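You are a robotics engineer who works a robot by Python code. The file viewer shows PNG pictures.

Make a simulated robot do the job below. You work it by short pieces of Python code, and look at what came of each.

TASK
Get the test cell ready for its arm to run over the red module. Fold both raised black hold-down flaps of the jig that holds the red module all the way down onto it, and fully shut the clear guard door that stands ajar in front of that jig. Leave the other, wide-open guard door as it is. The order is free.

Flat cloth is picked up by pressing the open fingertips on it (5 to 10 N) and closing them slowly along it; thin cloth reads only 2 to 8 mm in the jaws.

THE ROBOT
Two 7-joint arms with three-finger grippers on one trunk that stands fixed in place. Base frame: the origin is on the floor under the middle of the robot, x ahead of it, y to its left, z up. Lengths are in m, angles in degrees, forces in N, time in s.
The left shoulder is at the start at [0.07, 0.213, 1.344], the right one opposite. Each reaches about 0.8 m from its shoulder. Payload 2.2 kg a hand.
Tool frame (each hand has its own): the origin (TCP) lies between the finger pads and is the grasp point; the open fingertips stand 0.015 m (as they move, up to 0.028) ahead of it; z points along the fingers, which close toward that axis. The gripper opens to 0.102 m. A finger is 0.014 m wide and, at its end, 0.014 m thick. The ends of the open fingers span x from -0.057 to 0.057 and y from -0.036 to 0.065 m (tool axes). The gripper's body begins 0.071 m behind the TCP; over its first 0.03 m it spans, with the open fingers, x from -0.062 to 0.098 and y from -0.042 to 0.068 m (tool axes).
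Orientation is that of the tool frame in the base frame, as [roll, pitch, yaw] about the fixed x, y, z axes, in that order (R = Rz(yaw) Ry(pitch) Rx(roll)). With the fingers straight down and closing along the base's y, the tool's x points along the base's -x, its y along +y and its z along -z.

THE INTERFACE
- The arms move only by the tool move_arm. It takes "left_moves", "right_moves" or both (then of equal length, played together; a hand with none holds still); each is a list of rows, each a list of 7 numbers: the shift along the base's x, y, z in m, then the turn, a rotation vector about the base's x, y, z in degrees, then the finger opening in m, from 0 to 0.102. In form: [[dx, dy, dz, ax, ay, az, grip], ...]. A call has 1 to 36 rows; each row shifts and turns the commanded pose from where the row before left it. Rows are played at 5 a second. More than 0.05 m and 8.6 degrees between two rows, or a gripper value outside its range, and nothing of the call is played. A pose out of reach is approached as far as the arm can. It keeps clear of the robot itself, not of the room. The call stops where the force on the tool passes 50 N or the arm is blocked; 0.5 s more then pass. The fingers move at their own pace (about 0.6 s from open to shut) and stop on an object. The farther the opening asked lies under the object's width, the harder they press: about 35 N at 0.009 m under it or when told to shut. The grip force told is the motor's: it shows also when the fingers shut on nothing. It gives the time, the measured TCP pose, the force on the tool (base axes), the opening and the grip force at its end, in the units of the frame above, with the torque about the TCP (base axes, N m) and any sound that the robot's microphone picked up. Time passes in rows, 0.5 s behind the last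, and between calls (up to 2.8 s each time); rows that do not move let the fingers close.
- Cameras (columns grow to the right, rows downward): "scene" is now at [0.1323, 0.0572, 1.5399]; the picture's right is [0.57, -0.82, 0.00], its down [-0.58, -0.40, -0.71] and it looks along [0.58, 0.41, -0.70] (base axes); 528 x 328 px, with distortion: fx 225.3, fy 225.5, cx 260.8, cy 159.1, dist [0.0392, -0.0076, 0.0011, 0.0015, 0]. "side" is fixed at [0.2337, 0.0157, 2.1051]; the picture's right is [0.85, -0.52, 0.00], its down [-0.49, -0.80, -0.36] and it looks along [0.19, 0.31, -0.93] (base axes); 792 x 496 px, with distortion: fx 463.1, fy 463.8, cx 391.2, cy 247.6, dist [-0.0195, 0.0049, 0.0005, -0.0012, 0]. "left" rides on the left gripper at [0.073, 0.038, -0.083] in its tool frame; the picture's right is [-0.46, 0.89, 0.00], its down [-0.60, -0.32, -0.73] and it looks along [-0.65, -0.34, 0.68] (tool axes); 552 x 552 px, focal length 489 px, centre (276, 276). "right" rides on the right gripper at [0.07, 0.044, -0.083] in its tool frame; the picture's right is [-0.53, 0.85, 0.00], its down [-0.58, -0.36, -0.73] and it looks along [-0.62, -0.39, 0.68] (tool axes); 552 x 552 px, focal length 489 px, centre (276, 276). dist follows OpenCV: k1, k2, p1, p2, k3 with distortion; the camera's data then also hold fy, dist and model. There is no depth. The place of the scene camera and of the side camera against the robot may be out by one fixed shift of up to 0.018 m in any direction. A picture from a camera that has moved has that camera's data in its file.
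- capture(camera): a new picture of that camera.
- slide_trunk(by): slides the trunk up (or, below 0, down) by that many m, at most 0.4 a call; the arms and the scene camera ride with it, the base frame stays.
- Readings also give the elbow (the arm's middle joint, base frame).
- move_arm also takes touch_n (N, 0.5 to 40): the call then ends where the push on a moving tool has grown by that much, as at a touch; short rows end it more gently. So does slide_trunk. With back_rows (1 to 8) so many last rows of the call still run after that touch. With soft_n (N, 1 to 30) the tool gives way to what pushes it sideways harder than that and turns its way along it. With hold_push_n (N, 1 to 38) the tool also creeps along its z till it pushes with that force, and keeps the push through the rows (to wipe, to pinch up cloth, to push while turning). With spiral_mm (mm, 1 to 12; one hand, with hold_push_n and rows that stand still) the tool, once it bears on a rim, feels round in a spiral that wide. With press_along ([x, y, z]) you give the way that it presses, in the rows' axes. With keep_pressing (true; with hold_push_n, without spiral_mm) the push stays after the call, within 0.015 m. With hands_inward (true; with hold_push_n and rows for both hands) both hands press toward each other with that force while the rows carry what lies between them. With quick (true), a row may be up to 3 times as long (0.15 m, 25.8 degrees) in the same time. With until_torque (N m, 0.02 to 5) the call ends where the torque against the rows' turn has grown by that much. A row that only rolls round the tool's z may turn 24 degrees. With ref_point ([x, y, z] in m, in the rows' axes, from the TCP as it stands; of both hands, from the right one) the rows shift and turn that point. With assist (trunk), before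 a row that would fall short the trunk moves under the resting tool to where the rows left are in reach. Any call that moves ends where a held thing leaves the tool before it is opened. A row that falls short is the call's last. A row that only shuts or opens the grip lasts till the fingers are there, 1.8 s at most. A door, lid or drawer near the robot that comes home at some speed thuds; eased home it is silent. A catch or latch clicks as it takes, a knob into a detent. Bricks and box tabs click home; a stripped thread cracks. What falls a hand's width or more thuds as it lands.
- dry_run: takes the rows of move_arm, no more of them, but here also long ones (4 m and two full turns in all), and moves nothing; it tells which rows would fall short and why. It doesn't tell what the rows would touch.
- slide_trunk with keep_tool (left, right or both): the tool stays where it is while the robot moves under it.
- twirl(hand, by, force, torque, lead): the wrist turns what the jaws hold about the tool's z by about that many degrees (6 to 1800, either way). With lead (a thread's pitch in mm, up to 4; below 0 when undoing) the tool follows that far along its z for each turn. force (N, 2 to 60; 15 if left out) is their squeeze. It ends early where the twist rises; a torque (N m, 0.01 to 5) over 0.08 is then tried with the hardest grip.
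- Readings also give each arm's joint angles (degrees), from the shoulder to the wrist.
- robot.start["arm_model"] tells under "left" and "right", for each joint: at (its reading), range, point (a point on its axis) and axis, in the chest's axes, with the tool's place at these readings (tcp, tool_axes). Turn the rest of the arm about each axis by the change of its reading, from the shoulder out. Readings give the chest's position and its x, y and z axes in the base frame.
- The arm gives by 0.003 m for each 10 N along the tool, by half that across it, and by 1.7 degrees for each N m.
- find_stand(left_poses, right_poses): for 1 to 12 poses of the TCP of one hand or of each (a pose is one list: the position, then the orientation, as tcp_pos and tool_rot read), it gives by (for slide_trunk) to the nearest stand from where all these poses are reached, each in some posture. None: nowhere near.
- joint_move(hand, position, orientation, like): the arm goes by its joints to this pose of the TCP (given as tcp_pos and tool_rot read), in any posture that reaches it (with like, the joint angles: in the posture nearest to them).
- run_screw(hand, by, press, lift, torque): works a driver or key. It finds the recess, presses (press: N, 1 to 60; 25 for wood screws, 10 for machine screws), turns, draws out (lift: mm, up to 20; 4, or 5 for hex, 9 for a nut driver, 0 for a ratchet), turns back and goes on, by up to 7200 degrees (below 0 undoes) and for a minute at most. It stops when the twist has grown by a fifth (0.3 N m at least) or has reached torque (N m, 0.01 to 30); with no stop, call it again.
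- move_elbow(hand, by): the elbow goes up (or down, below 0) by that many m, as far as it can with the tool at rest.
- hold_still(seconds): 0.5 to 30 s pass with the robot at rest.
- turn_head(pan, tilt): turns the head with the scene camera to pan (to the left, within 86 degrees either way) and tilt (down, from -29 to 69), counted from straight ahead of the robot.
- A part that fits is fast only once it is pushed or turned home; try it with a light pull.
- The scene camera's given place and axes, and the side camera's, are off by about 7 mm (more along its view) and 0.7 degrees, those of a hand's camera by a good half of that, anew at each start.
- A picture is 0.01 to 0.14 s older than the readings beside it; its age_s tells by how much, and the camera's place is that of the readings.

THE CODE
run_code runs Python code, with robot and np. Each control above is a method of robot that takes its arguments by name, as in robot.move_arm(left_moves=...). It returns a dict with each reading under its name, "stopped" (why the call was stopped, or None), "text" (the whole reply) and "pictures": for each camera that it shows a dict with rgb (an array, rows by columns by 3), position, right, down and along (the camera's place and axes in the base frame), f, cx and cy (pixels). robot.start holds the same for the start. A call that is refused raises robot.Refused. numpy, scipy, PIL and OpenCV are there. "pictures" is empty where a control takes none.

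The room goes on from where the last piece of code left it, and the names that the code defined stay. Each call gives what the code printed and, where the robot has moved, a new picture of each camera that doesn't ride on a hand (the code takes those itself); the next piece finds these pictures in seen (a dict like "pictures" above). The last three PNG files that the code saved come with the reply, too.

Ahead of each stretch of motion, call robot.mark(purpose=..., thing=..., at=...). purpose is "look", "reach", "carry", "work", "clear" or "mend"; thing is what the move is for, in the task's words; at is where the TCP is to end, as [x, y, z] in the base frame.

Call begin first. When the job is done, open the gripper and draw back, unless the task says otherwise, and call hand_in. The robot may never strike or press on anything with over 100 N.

Request:
begin()

```text
The code runs in /workdir/runs/start0.
t: 0.0
left_tcp_pos: [0.2517, 0.3283, 1.411]
left_tool_rot: [180.0, 0.1, -179.9]
left_contact_force: [-0.1, 0.0, -0.2]
left_ft_torque: [-0.02, 0.02, -0.01]
left_width: 0.1001
left_gripper_force: 0.0
left_joint angles: [24.6, 128.4, 13.8, 116.8, -37.9, 104.8, -149.7]
left_elbow: [0.0164, 0.4436, 1.53]
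right_tcp_pos: [0.3487, 0.0067, 1.4586]
right_tool_rot: [179.9, 0.1, -179.9]
right_contact_force: [0.8, -0.4, 0.8]
right_ft_torque: [-0.01, -0.05, 0.02]
right_width: 0.0996
right_gripper_force: 0.0
right_joint angles: [138.3, 10.7, -88.0, 79.0, 136.2, -107.3, 76.6]
right_elbow: [0.2719, -0.2426, 1.5714]
trunk travel left (down, up): [-0.881, 0.059]
chest position: [0.0009, -0.0001, 1.3429]
chest axes: [[1.0, 0.0, 0.0], [0.0, 1.0, 0.0], [0.0, 0.0, 1.0]]
head pan, tilt: [34.8, 44.6]
at 0 s; pictures: scene, side
```

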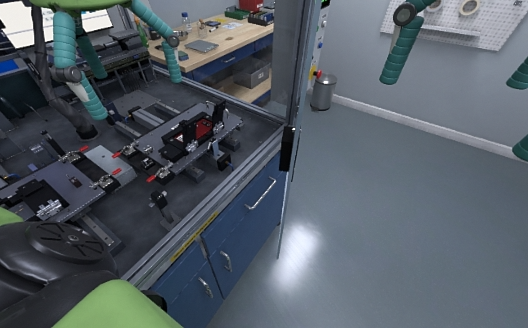

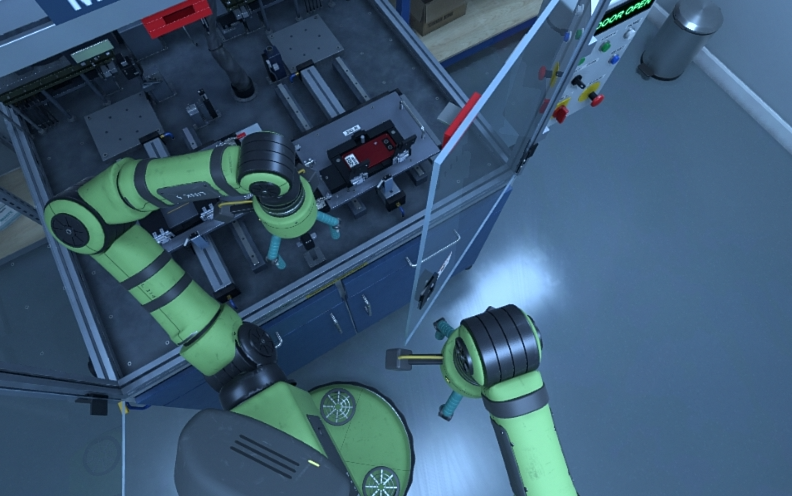

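```python
from PIL import Image
import cv2, json
print({k:v for k,v in robot.start.items() if k not in('pictures',)})
P={}
for c in ['scene','side','left','right']:
    r=robot.capture(camera=c)
    P[c]=r['pictures'][c]
    print(c,{k:v for k,v in P[c].items() if k!='rgb'})
def crop(p,box,s,name):
    im=Image.fromarray(np.asarray(p['rgb']).astype(np.uint8)).crop(box)
    im=im.resize((int(im.width*s),int(im.height*s)),Image.BICUBIC); im.save(name)
crop(P['side'],(290,80,470,230),6,'a.png')
crop(P['scene'],(120,70,300,220),6,'b.png')
Image.fromarray(np.hstack([P['left']['rgb'],P['right']['rgb']])).save('c.png')
```

```text
{'stopped': None, 'text': 't: 0.0\nleft_tcp_pos: [0.2517, 0.3283, 1.411]\nleft_tool_rot: [180.0, 0.1, -179.9]\nleft_contact_force: [-0.1, 0.0, -0.2]\nleft_ft_torque: [-0.02, 0.02, -0.01]\nleft_width: 0.1001\nleft_gripper_force: 0.0\nleft_joint angles: [24.6, 128.4, 13.8, 116.8, -37.9, 104.8, -149.7]\nleft_elbow: [0.0164, 0.4436, 1.53]\nright_tcp_pos: [0.3487, 0.0067, 1.4586]\nright_tool_rot: [179.9, 0.1, -179.9]\nright_contact_force: [0.8, -0.4, 0.8]\nright_ft_torque: [-0.01, -0.05, 0.02]\nright_width: 0.0996\nright_gripper_force: 0.0\nright_joint angles: [138.3, 10.7, -88.0, 79.0, 136.2, -107.3, 76.6]\nright_elbow: [0.2719, -0.2426, 1.5714]\ntrunk travel left (down, up): [-0.881, 0.059]\nchest position: [0.0009, -0.0001, 1.3429]\nchest axes: [[1.0, 0.0, 0.0], [0.0, 1.0, 0.0], [0.0, 0.0, 1.0]]\nhead pan, tilt: [34.8, 44.6]', 't': 0.0, 'left_tcp_pos': [0.2517, 0.3283, 1.411], 'left_tool_rot': [180.0, 0.1, -179.9], 'left_contact_force': [-0.1, 0.0, -0.2], 'left_ft_torque': [-0.02, 0.02, -0.01], 'left_width': 0.1001, 'left_gripper_force': 0.0, 'left_joint angles': [24.6, 128.4, 13.8, 116.8, -37.9, 104.8, -149.7], 'left_elbow': [0.0164, 0.4436, 1.53], 'right_tcp_pos':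 [0.3487, 0.0067, 1.4586], 'right_tool_rot': [179.9, 0.1, -179.9], 'right_contact_force': [0.8, -0.4, 0.8], 'right_ft_torque': [-0.01, -0.05, 0.02], 'right_width': 0.0996, 'right_gripper_force': 0.0, 'right_joint angles': [138.3, 10.7, -88.0, 79.0, 136.2, -107.3, 76.6], 'right_elbow': [0.2719, -0.2426, 1.5714], 'trunk travel left (down, up)': [-0.881, 0.059], 'chest position': [0.0009, -0.0001, 1.3429], 'chest axes': [[1.0, 0.0, 0.0], [0.0, 1.0, 0.0], [0.0, 0.0, 1.0]], 'head pan, tilt': [34.8, 44.6], 'arm_model': {'left': {'at': [24.61, 128.38, 13.81, 116.83, -37.9, 104.83, -149.7], 'range': [[-66.0, 170.0], [-23.0, 147.0], [-147.0, 147.0], [2.0, 144.0], [-164.0, 164.0], [-115.0, 115.0], [-172.0, 172.0]], 'point': [[0.07, 0.1462, 0.0], [0.07, 0.2133, 0.0], [0.0466, 0.2842, 0.0511], [0.0152, 0.4454, 0.1868], [0.0934, 0.4203, 0.2317], [0.2514, 0.3283, 0.2805], [0.2516, 0.3283, 0.2255]], 'axis': [[0.0, -1.0, 0.0], [0.9092, 0.0, 0.4164], [0.2585, -0.7839, -0.5645], [0.5341, 0.6029, -0.5927], [-0.835, 0.4861, -0.2579], [0.5029, 0.8644, 0.0011], [-0.0023, 0.0001, 1.0]], 'slides': [False, False, False, False, False, False, False], 'tcp': [0.2519, 0.3283, 0.067], 'tool_axes': [[-1.0, -0.0019, -0.0023], [-0.0019, 1.0, -0.0001], [0.0023, -0.0001, -1.0]]}, 'right': {'at': [138.3, 10.67, -88.02, 78.95, 136.22, -107.27, 76.6], 'range': [[-66.0, 170.0], [-23.0, 147.0], [-147.0, 147.0], [2.0, 144.0], [-164.0, 164.0], [-115.0, 115.0], [-172.0, 172.0]], 'point': [[0.07, -0.1462, 0.0], [0.07, -0.2133, 0.0], [0.1292, -0.2301, 0.0664], [0.27, -0.241, 0.2259], [0.3075, -0.1689, 0.2724], [0.3493, 0.0069, 0.3289], [0.3494, 0.007, 0.2739]], 'axis': [[0.0, -1.0, 0.0], [0.7467, 0.0, -0.6652], [0.6537, -0.1852, 0.7338], [-0.7505, -0.034, 0.66], [0.2208, 0.9284, 0.2989], [0.9728, -0.2315, 0.0004],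 [0.0009, 0.0019, -1.0]], 'slides': [False, False, False, False, False, False, False], 'tcp': [0.3495, 0.0073, 0.1154], 'tool_axes': [[-1.0, -0.0003, -0.0009], [-0.0003, 1.0, 0.0019], [0.0009, 0.0019, -1.0]]}}}
scene {'position': array([0.1323, 0.0572, 1.5399]), 'right': array([ 0.5702, -0.8215,  0.    ]), 'down': array([-0.5773, -0.4007, -0.7114]), 'along': array([ 0.5845,  0.4057, -0.7027]), 'f': 225.3, 'cx': 260.8, 'cy': 159.1, 'fy': 225.5, 'dist': array([ 0.0392, -0.0076,  0.0011,  0.0015,  0.    ]), 'model': 'radial', 'age_s': 0.103}
side {'position': array([0.2337, 0.0157, 2.1051]), 'right': array([ 0.8529, -0.5221,  0.    ]), 'down': array([-0.4873, -0.796 , -0.3591]), 'along': array([ 0.1875,  0.3063, -0.9333]), 'f': 463.1, 'cx': 391.2, 'cy': 247.6, 'fy': 463.8, 'dist': array([-0.0195,  0.0049,  0.0005, -0.0012,  0.    ]), 'model': 'radial', 'age_s': 0.096}
left {'position': array([0.1759, 0.3662, 1.4944]), 'right': array([ 4.637e-01,  8.860e-01, -7.000e-04]), 'down': array([ 0.6027, -0.3148,  0.7333]), 'along': array([ 0.6496, -0.3404, -0.6799]), 'f': 489.1, 'cx': 276.0, 'cy': 276.0, 'age_s': 0.126}
right {'position': array([0.2802, 0.0518, 1.5425]), 'right': array([0.5355, 0.8445, 0.0022]), 'down': array([ 0.5749, -0.3665,  0.7316]), 'along': array([ 0.6187, -0.3904, -0.6818]), 'f': 489.1, 'cx': 276.0, 'cy': 276.0, 'age_s': 0.117}
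at 0 s; pictures: a.png, b.png, c.png
```

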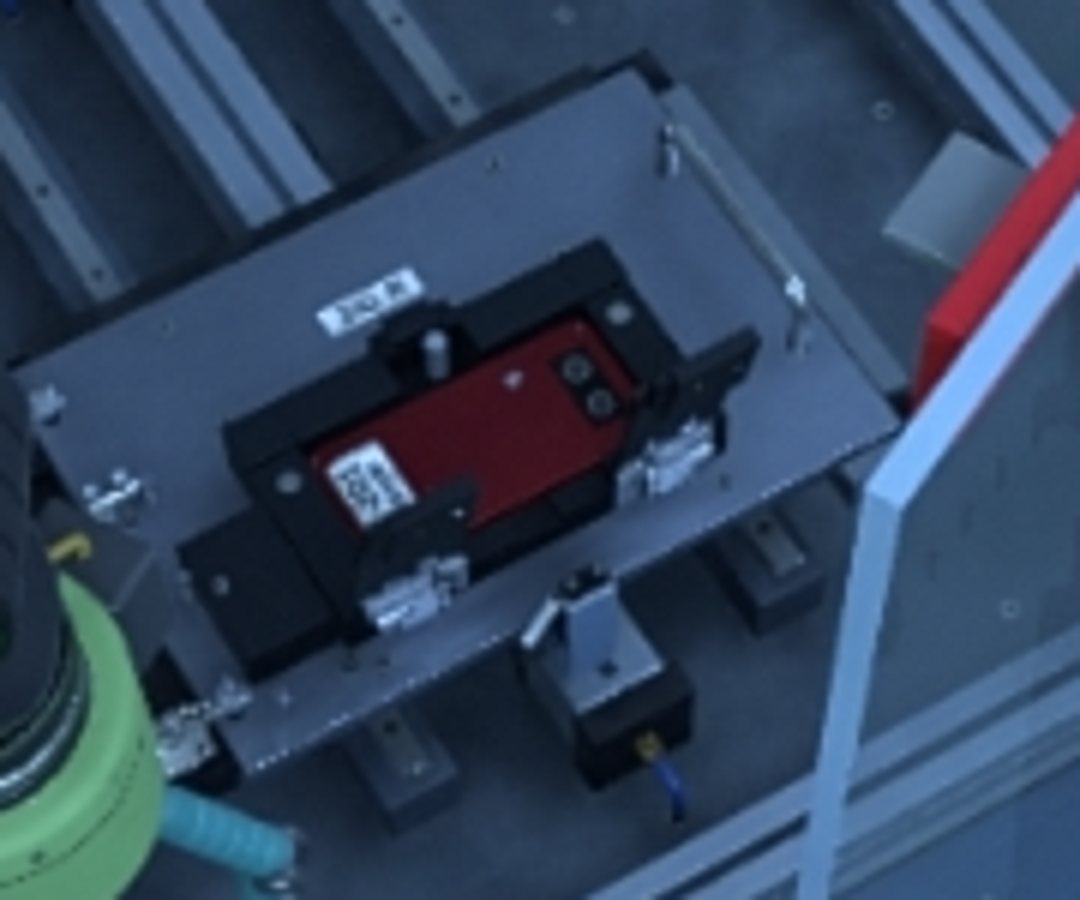

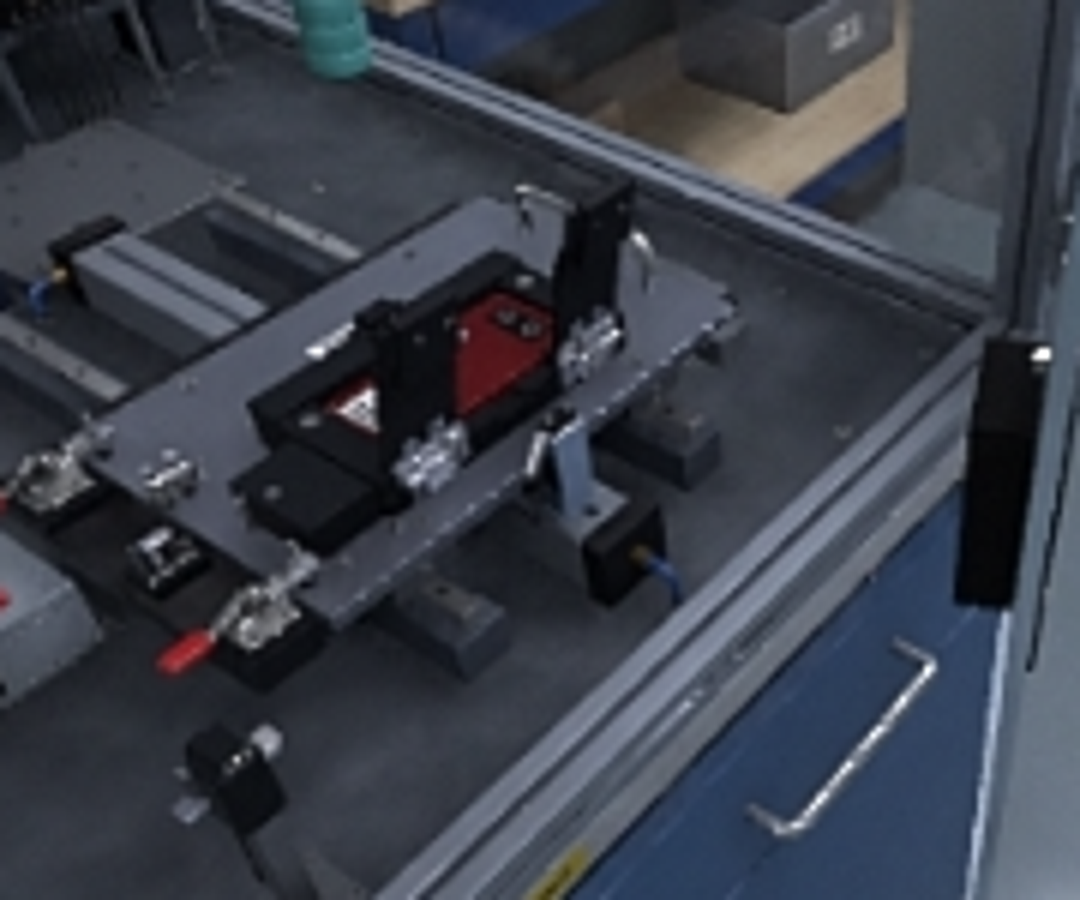

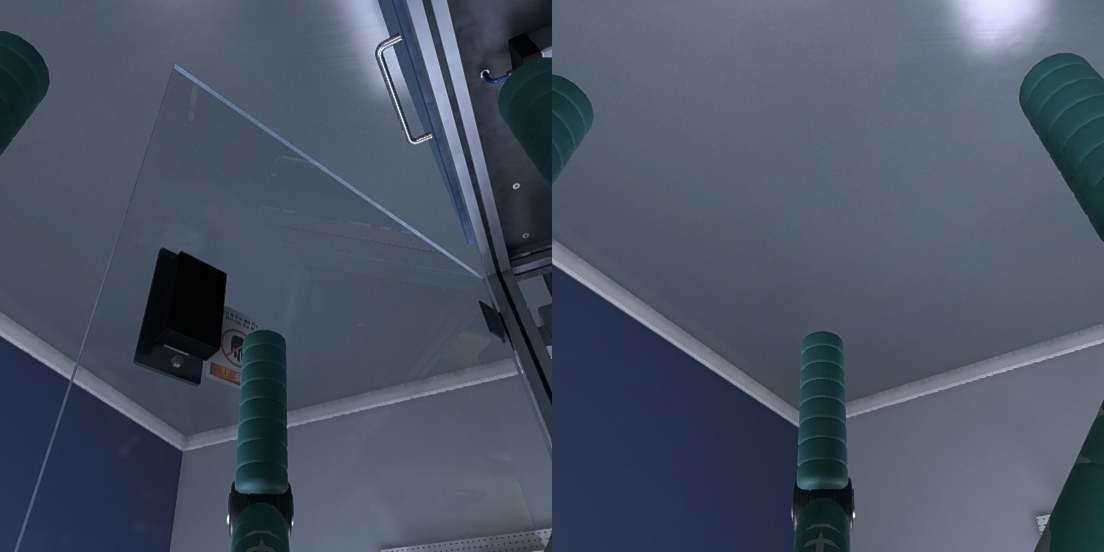

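```python
def crop(p,box,s,name,gamma=1.0,grid=0):
    a=np.asarray(p['rgb']).astype(np.float32)/255
    a=(a**gamma*255).astype(np.uint8)
    im=Image.fromarray(a).crop(box)
    im=im.resize((int(im.width*s),int(im.height*s)),Image.BICUBIC)
    a=np.array(im)
    if grid:
        for x in range((box[0]//grid+1)*grid,box[2],grid):
            X=int((x+.5-box[0])*s); cv2.line(a,(X,0),(X,10),(255,255,0),1); cv2.putText(a,str(x),(X-12,22),0,0.4,(255,255,0),1)
        for y in range((box[1]//grid+1)*grid,box[3],grid):
            Y=int((y+.5-box[1])*s); cv2.line(a,(0,Y),(10,Y),(255,255,0),1); cv2.putText(a,str(y),(12,Y+4),0,0.4,(255,255,0),1)
    Image.fromarray(a).save(name)
crop(P['side'],(0,0,792,496),2,'a.png',0.7,50)
crop(P['scene'],(0,0,528,328),3,'b.png',0.7,50)
crop(P['left'],(0,0,552,552),2,'c.png',0.7,50)
```

```text
at 0 s; pictures: a.png, b.png, c.png
```

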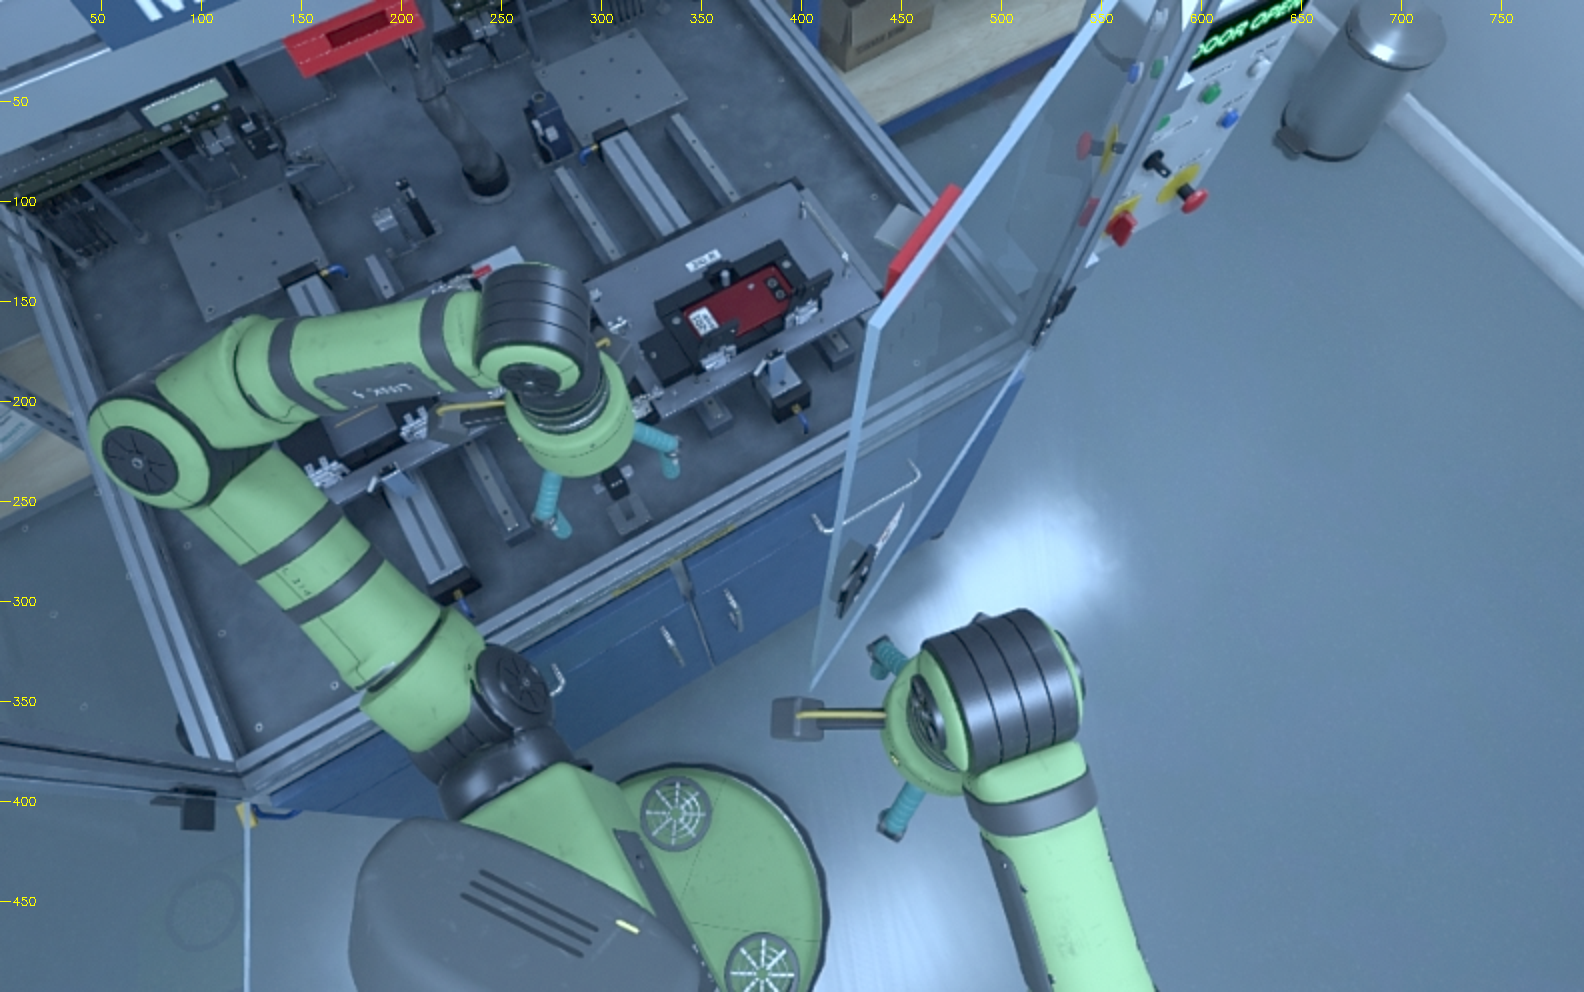

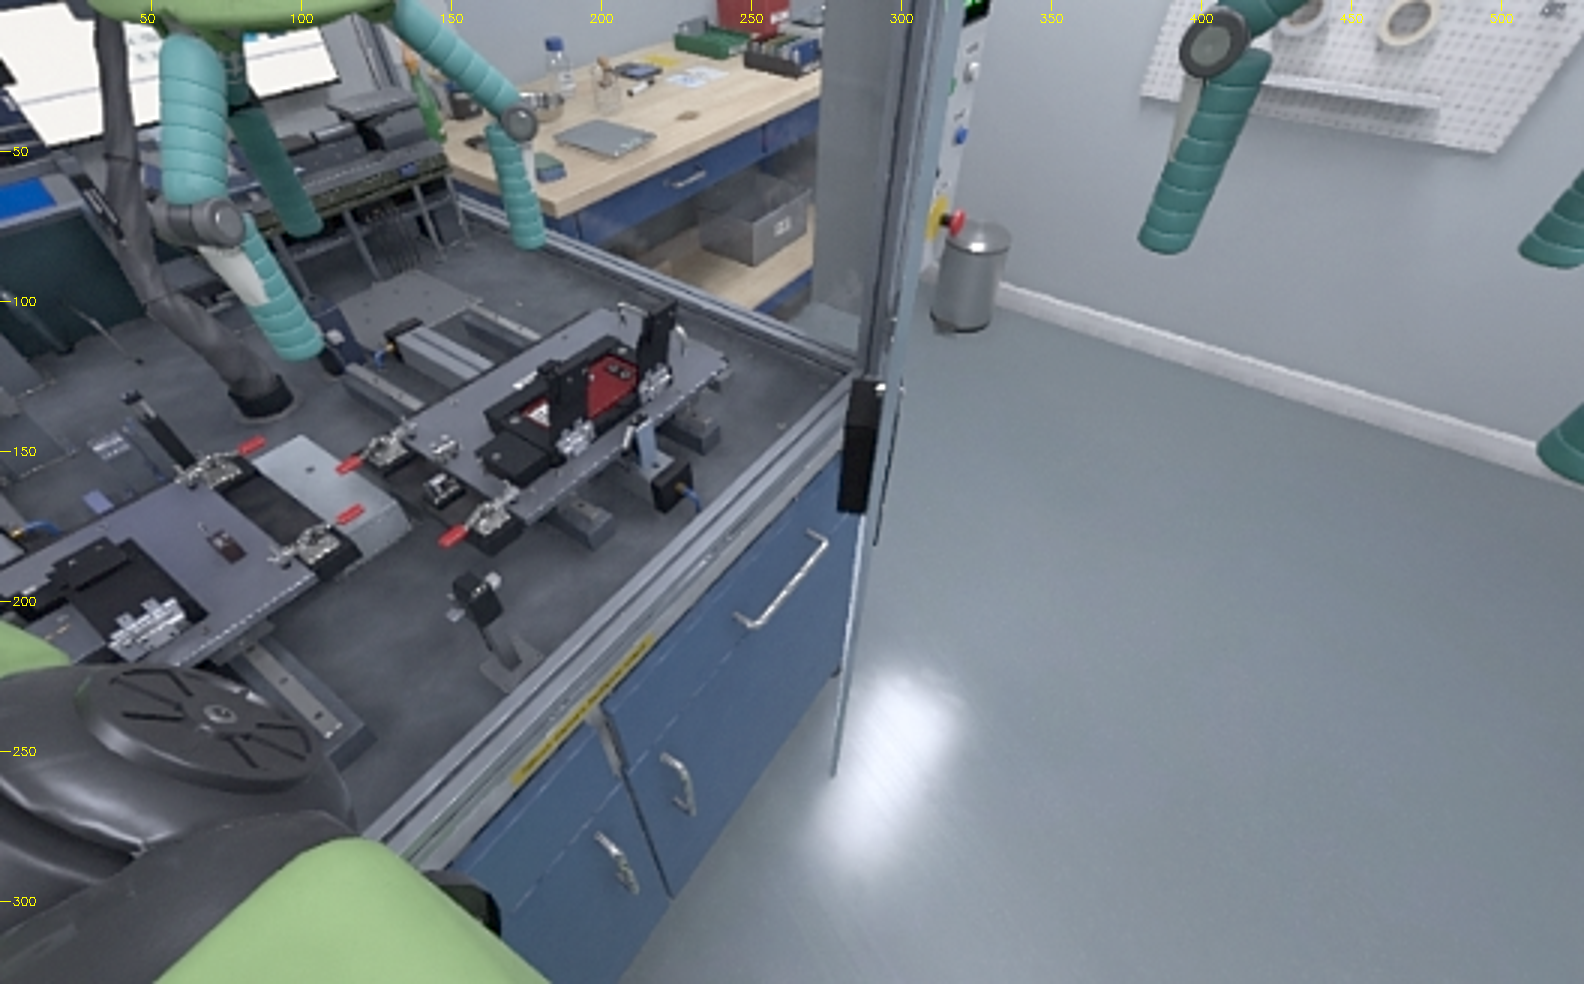

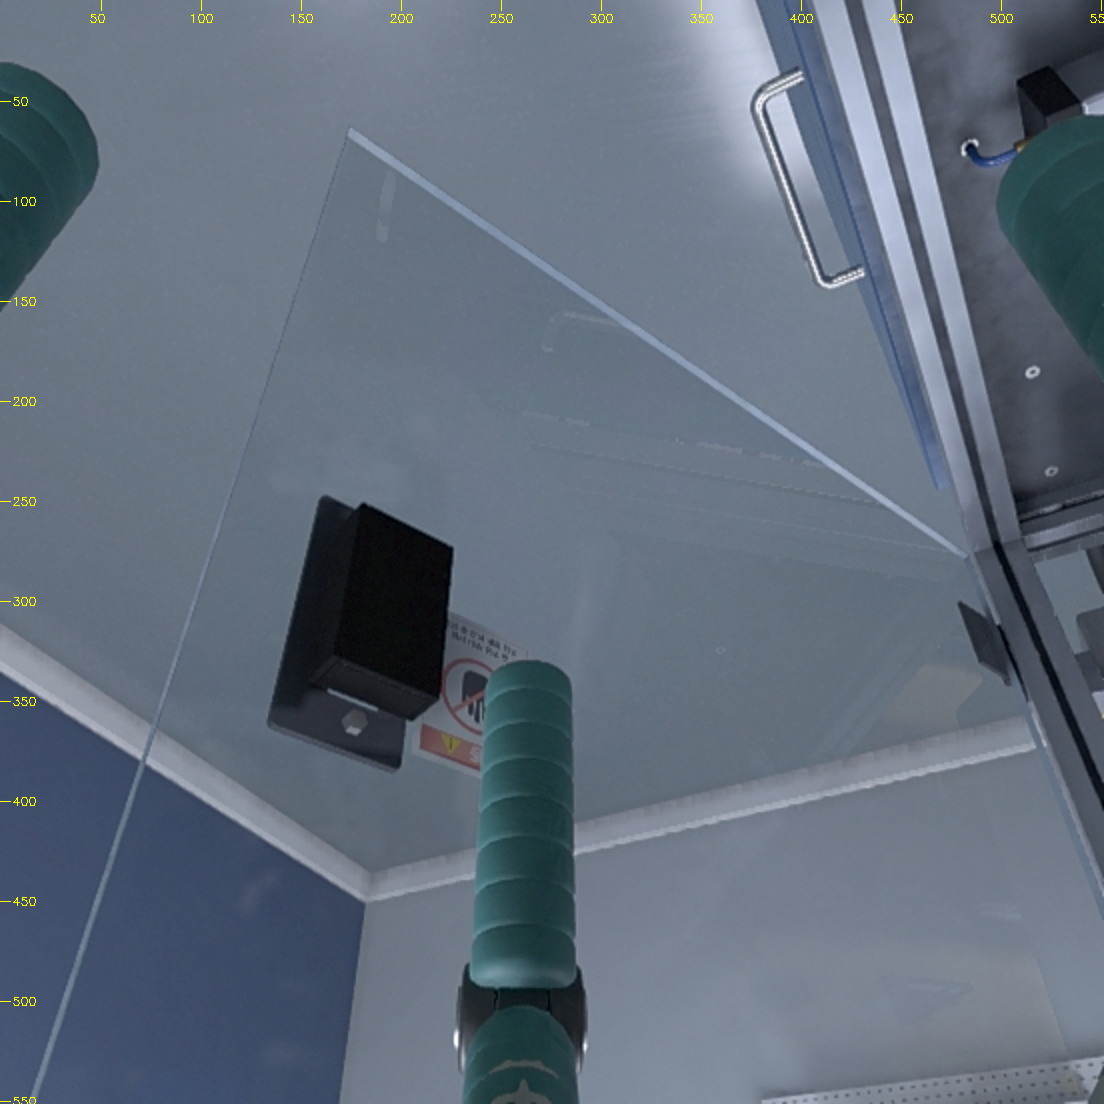

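```python
def ray(p,u,v):
    K=np.array([[p['f'],0,p['cx']],[0,p.get('fy',p['f']),p['cy']],[0,0,1.]])
    d=np.array(p.get('dist',np.zeros(5)),float)
    x,y=cv2.undistortPoints(np.array([[[u,v]]],float),K,d)[0,0]
    r=x*np.array(p['right'])+y*np.array(p['down'])+np.array(p['along'])
    return np.array(p['position'],float),r/np.linalg.norm(r)
def proj(p,X):
    X=np.atleast_2d(np.array(X,float))-p['position']
    c=np.stack([X@p['right'],X@p['down'],X@p['along']],1)
    K=np.array([[p['f'],0,p['cx']],[0,p.get('fy',p['f']),p['cy']],[0,0,1.]])
    d=np.array(p.get('dist',np.zeros(5)),float)
    return cv2.projectPoints(c,np.zeros(3),np.zeros(3),K,d)[0][:,0]
def tri(*obs):
    A=np.zeros((3,3));b=np.zeros(3);R=[]
    for p,u,v in obs:
        o,r=ray(p,u,v);M=np.eye(3)-np.outer(r,r);A+=M;b+=M@o;R.append((o,M))
    X=np.linalg.solve(A,b)
    return X.round(4),[round(float(np.linalg.norm(M@(X-o))),4) for o,M in R]
def onz(p,u,v,z):
    o,r=ray(p,u,v);return (o+r*(z-o[2])/r[2]).round(4)
S,C,L=P['side'],P['scene'],P['left']
def sa(x,y): return (S,290+x/6-.5,80+y/6-.5)
def cb(x,y): return (C,120+x/6-.5,70+y/6-.5)
print('door free bottom',tri((L,174.5,65.5),(S,405.5,344),(C,277.6,258)))
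print('door hinge bottom',tri((L,483,277),(S,515,175)))
print('handle',tri((L,379,51),(S,414.5,264.5),(C,249.5,208.5)),tri((L,413,142),(S,459,239),(C,275,180.5)))
print('screw L',tri(sa(289,482),cb(311,420)))
print('screw R',tri(sa(619,313),cb(525,281)))
print('screw block',tri(sa(220,584),cb(272,492)))
print('plate near left',tri(sa(247,773),cb(330,617)))
print('plate near right',tri(sa(897,428),cb(735,305)))
print('plate far right',tri(sa(632,68),cb(480,197)))
print('mod screws',tri(sa(576,368),cb(507,317)),tri(sa(600,402),cb(532,327)))
print('flapL top right',tri(sa(474,480),cb(452,288)))
print('flapR top right',tri(sa(755,332),cb(632,182)))
print('flapL dot',tri(sa(459,513),cb(449,322)))
print('hingeL',tri(sa(415,595),cb(432,455)))
print('hingeR',tri(sa(665,460),cb(592,345)))
print('hose',tri(sa(648,745),cb(640,556)), tri(sa(680,815),(L,484,74)))
crop(S,(335,120,425,195),12,'a.png',0.5,10)
crop(C,(165,90,240,160),14,'b.png',0.5,10)
```

```text
door free bottom (array([0.3508, 0.1558, 0.9479]), [0.0137, 0.0123, 0.0017])
door hinge bottom (array([0.8922, 0.4006, 0.9257]), [0.007, 0.007])
handle (array([0.5178, 0.3675, 0.7779]), [0.0125, 0.0138, 0.0095]) (array([0.6892, 0.3657, 0.7749]), [0.0105, 0.0057, 0.0058])
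screw L (array([0.4556, 0.6568, 1.036 ]), [0.0025, 0.0025])
screw R (array([0.6282, 0.6561, 1.0361]), [0.0021, 0.0021])
screw block (array([0.4053, 0.6296, 1.032 ]), [0.0026, 0.0026])
plate near left (array([0.3747, 0.5568, 1.0033]), [0.0028, 0.0028])
plate near right (array([0.715 , 0.5522, 1.0089]), [0.0019, 0.0019])
plate far right (array([0.7163, 0.7913, 1.0093]), [0.0043, 0.0043])
mod screws (array([0.5984, 0.6446, 1.0297]), [0.0019, 0.0019]) (array([0.5979, 0.6222, 1.0314]), [0.0016, 0.0016])
flapL top right (array([0.4974, 0.5548, 1.1429]), [0.0021, 0.0021])
flapR top right (array([0.6346, 0.5565, 1.1381]), [0.0003, 0.0003])
flapL dot (array([0.4888, 0.5529, 1.1277]), [0.0017, 0.0017])
hingeL (array([0.4757, 0.5796, 1.0331]), [0.0025, 0.0025])
hingeR (array([0.6086, 0.5825, 1.0277]), [0.001, 0.001])
hose (array([0.5538, 0.508 , 0.9275]), [0.0021, 0.0021]) (array([0.5559, 0.4775, 0.8803]), [0.0088, 0.0088])
at 0 s; pictures: a.png, b.png
```

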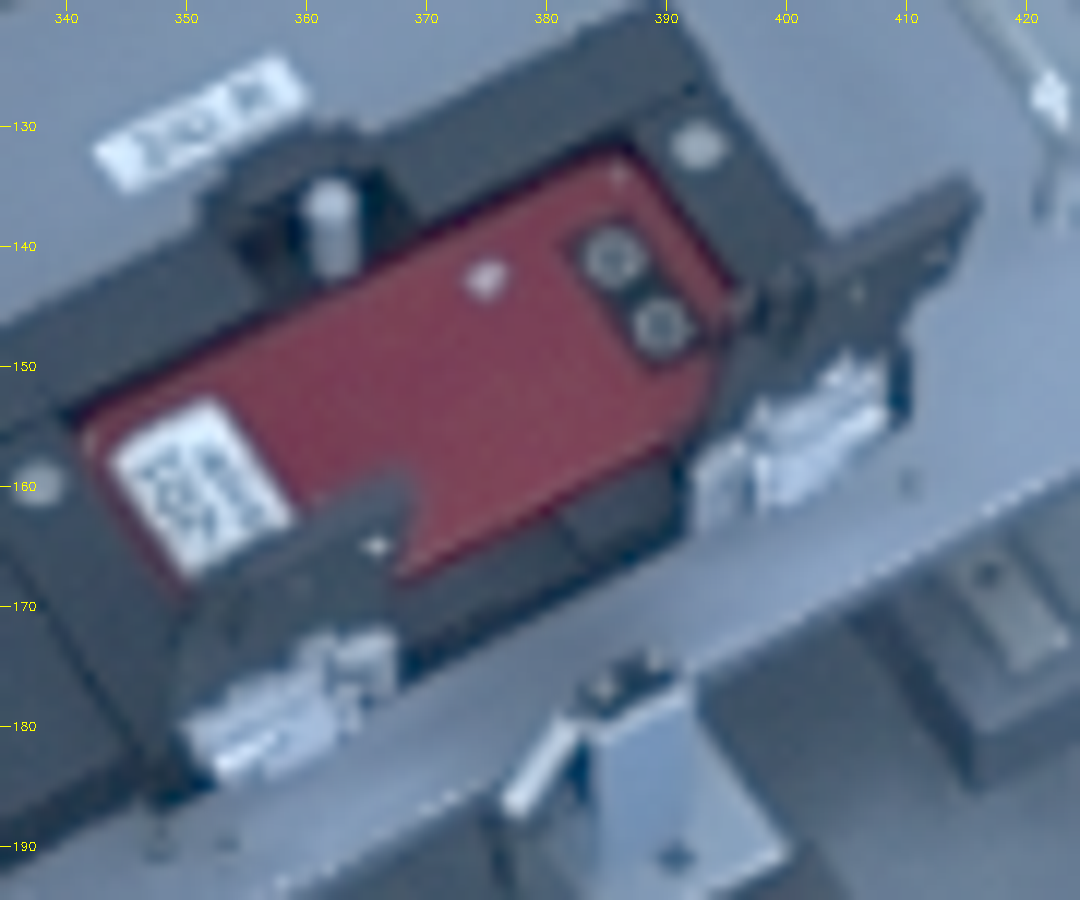

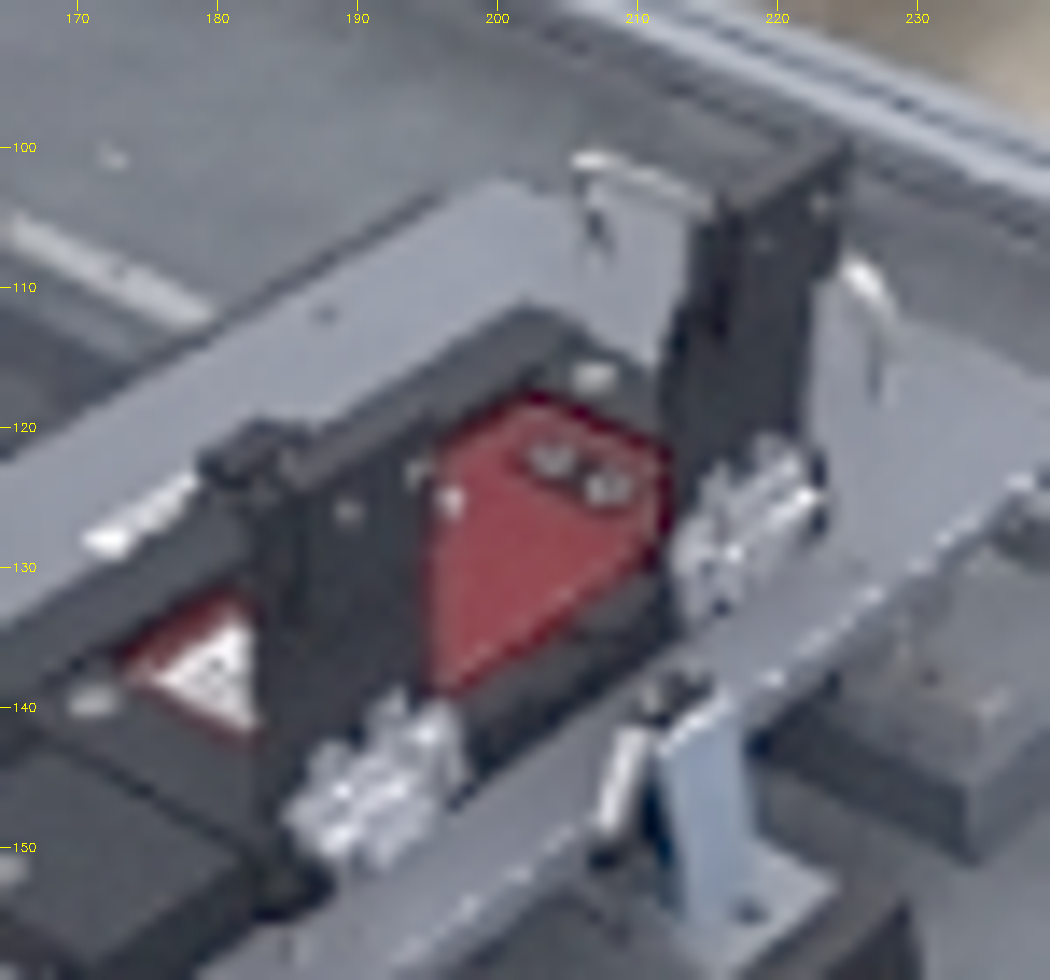

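```python
from scipy.spatial.transform import Rotation as Rot
def ony(p,u,v,y):
    o,r=ray(p,u,v);return (o+r*(y-o[1])/r[1]).round(4)
def onx(p,u,v,x):
    o,r=ray(p,u,v);return (o+r*(x-o[0])/r[0]).round(4)
print('header low edge',ony(S,0,89,0.395),ony(S,145,32,0.395))
print('red recv',ony(S,152,38,0.39),ony(S,211,15,0.39))
print('door top free',ony(S,437,162,0.156),onx(S,437,162,0.35))
for z in (0.92,0.94):
  print('sill',onz(S,122,392,z),onz(S,340,278,z),onz(S,515,174,z), onz(C,135,283,z),onz(C,280,133,z), onz(L,412,0,z),onz(L,487,275,z))
  print('door',onz(L,174.5,65.5,z),onz(S,405.5,344,z),onz(C,277.6,258,z),onz(L,483,277,z))
print('handle box', tri((L,181,252),(C,280,170)), tri((L,167,329),(C,283.5,127)))
# fingers check
for nm,pt in dict(l90=[0.2517,0.3283+.058,1.396],l210=[0.2517+.05,0.3283-.029,1.396],l330=[0.2517-.05,0.3283-.029,1.396],r90=[0.3487,0.0067+.058,1.4436],r210=[0.3487+.05,0.0067-.029,1.4436],r330=[0.3487-.05,0.0067-.029,1.4436]).items():
    print(nm,proj(S,pt)*2,proj(C,pt)*3,proj(L,pt)*2)
AM=robot.start['arm_model']
def fk(hand,q,chest=np.array([0.0009,0,1.3429])):
    m=AM[hand];R=np.eye(3);t=np.zeros(3);pts=[]
    for i in range(7):
        p=np.array(m['point'][i]);a=np.array(m['axis'][i]);a=a/np.linalg.norm(a)
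        pts.append(R@p+t+chest)
        Ri=Rot.from_rotvec(a*np.radians(q[i]-m['at'][i])).as_matrix()
        t=t+R@(p-Ri@p);R=R@Ri
    return R@np.array(m['tcp'])+t+chest,R@np.array(m['tool_axes']).T,np.array(pts)
def toolR(head,pitch,roll,camang=27.5):
    # heading from +x, pitch below horizontal, roll 0: hand camera on top
    h,p=np.radians([head,pitch])
    z=np.array([np.cos(h)*np.cos(p),np.sin(h)*np.cos(p),-np.sin(p)])
    up=np.array([np.cos(h)*np.sin(p),np.sin(h)*np.sin(p),np.cos(p)])
    R=np.stack([up,np.cross(z,up),z],1)
    return R@Rot.from_euler('z',roll-camang,degrees=True).as_matrix()
def eul(R): return Rot.from_matrix(R).as_euler('xyz',degrees=True).round(2).tolist()
def Rof(e): return Rot.from_euler('xyz',e,degrees=True).as_matrix()
R0=Rof(robot.start['left_tool_rot'])
for roll in range(-180,180,30):
    R=toolR(50,40,roll)
    rv=Rot.from_matrix(R@R0.T).as_rotvec(degrees=True)
    print(roll,np.linalg.norm(rv).round())
R=toolR(50,40,-100);rv=Rot.from_matrix(R@R0.T).as_rotvec(degrees=True)
print(robot.dry_run(left_moves=[[0.2,0.18,-0.25,*rv,0.0]]))
```

```text
header low edge [0.0965 0.395  1.8065] [0.2177 0.395  1.8025]
red recv [0.2202 0.39   1.7987] [0.2747 0.39   1.7967]
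door top free [0.3602 0.156  1.8023] [0.35   0.1447 1.8266]
sill [-0.2914  0.4262  0.92  ] [0.3096 0.4019 0.92  ] [0.9016 0.412  0.92  ] [0.1102 0.423  0.92  ] [0.8315 0.439  0.92  ] [0.4061 0.4101 0.92  ] [0.8908 0.402  0.92  ]
door [0.3456 0.1418 0.92  ] [0.366  0.1622 0.92  ] [0.3624 0.162  0.92  ] [0.8928 0.3949 0.92  ]
sill [-0.2825  0.4193  0.94  ] [0.3083 0.3954 0.94  ] [0.8903 0.4053 0.94  ] [0.1109 0.4112 0.94  ] [0.809  0.4267 0.94  ] [0.3981 0.4086 0.94  ] [0.8659 0.4007 0.94  ]
door [0.3396 0.1497 0.94  ] [0.3638 0.1597 0.94  ] [0.3549 0.1586 0.94  ] [0.8678 0.3939 0.94  ]
handle box (array([0.3727, 0.1855, 1.2382]), [0.0057, 0.0057]) (array([0.373 , 0.1897, 1.3211]), [0.0145, 0.0145])
l90 [[570.58121191 436.7346322 ]] [[326.47260619 255.37846831]] [[1026.56605143  258.45408292]]
l210 [[672.8211171  490.03598743]] [[549.41416687 266.54695586]] [[547.0286013  693.10186256]]
l330 [[563.75047884 550.76210947]] [[327.65803465 378.39605621]] [[117.82535292 225.30157009]]
r90 [[884.89463449 697.1179433 ]] [[1191.50180293  270.29690967]] [[-181.26086982 1186.5901329 ]]
r210 [[1015.08754693  767.42883057]] [[1584.36502595  281.21940889]] [[-204.34275585 1240.72508341]]
r330 [[894.72524122 848.68845586]] [[1636.41939394  501.29463607]] [[-587.58820928 1183.06443549]]
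-180 90.0
-150 68.0
-120 53.0
-90 51.0
-60 65.0
-30 86.0
0 111.0
30 137.0
60 164.0
90 169.0
120 142.0
150 115.0
{'stopped': None, 'text': 'every row is in reach', 'every row is in reach': '', 'pictures': {}}
at 0 s; pictures: scene, side
```

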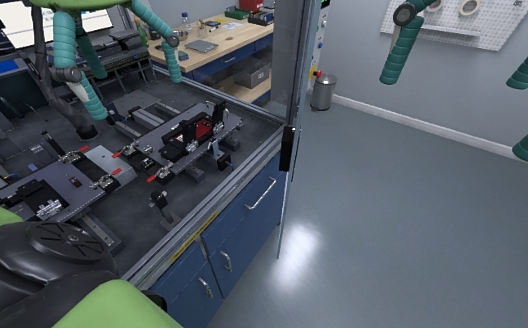

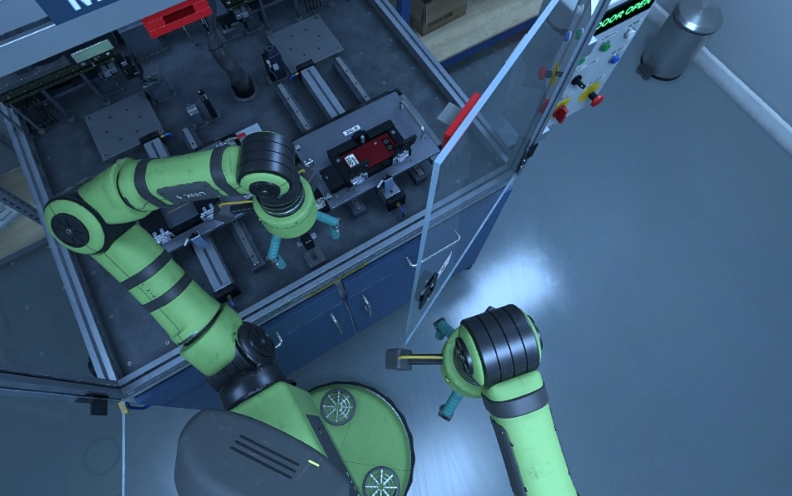

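```python
def avg(cam,n=6):
    ps=[robot.capture(camera=cam)['pictures'][cam] for _ in range(n)]
    p=dict(ps[-1]);p['rgb']=np.mean([np.asarray(q['rgb'],float) for q in ps],0);return p
S=avg('side');C=avg('scene');L=avg('left',2)
crop(S,(250,190,470,430),5,'a.png',0.7,10)
crop(C,(60,50,260,230),6,'b.png',0.6,10)
crop(S,(300,85,445,225),8,'c.png',0.5,10)
```

```text
at 0 s; pictures: a.png, b.png, c.png
```

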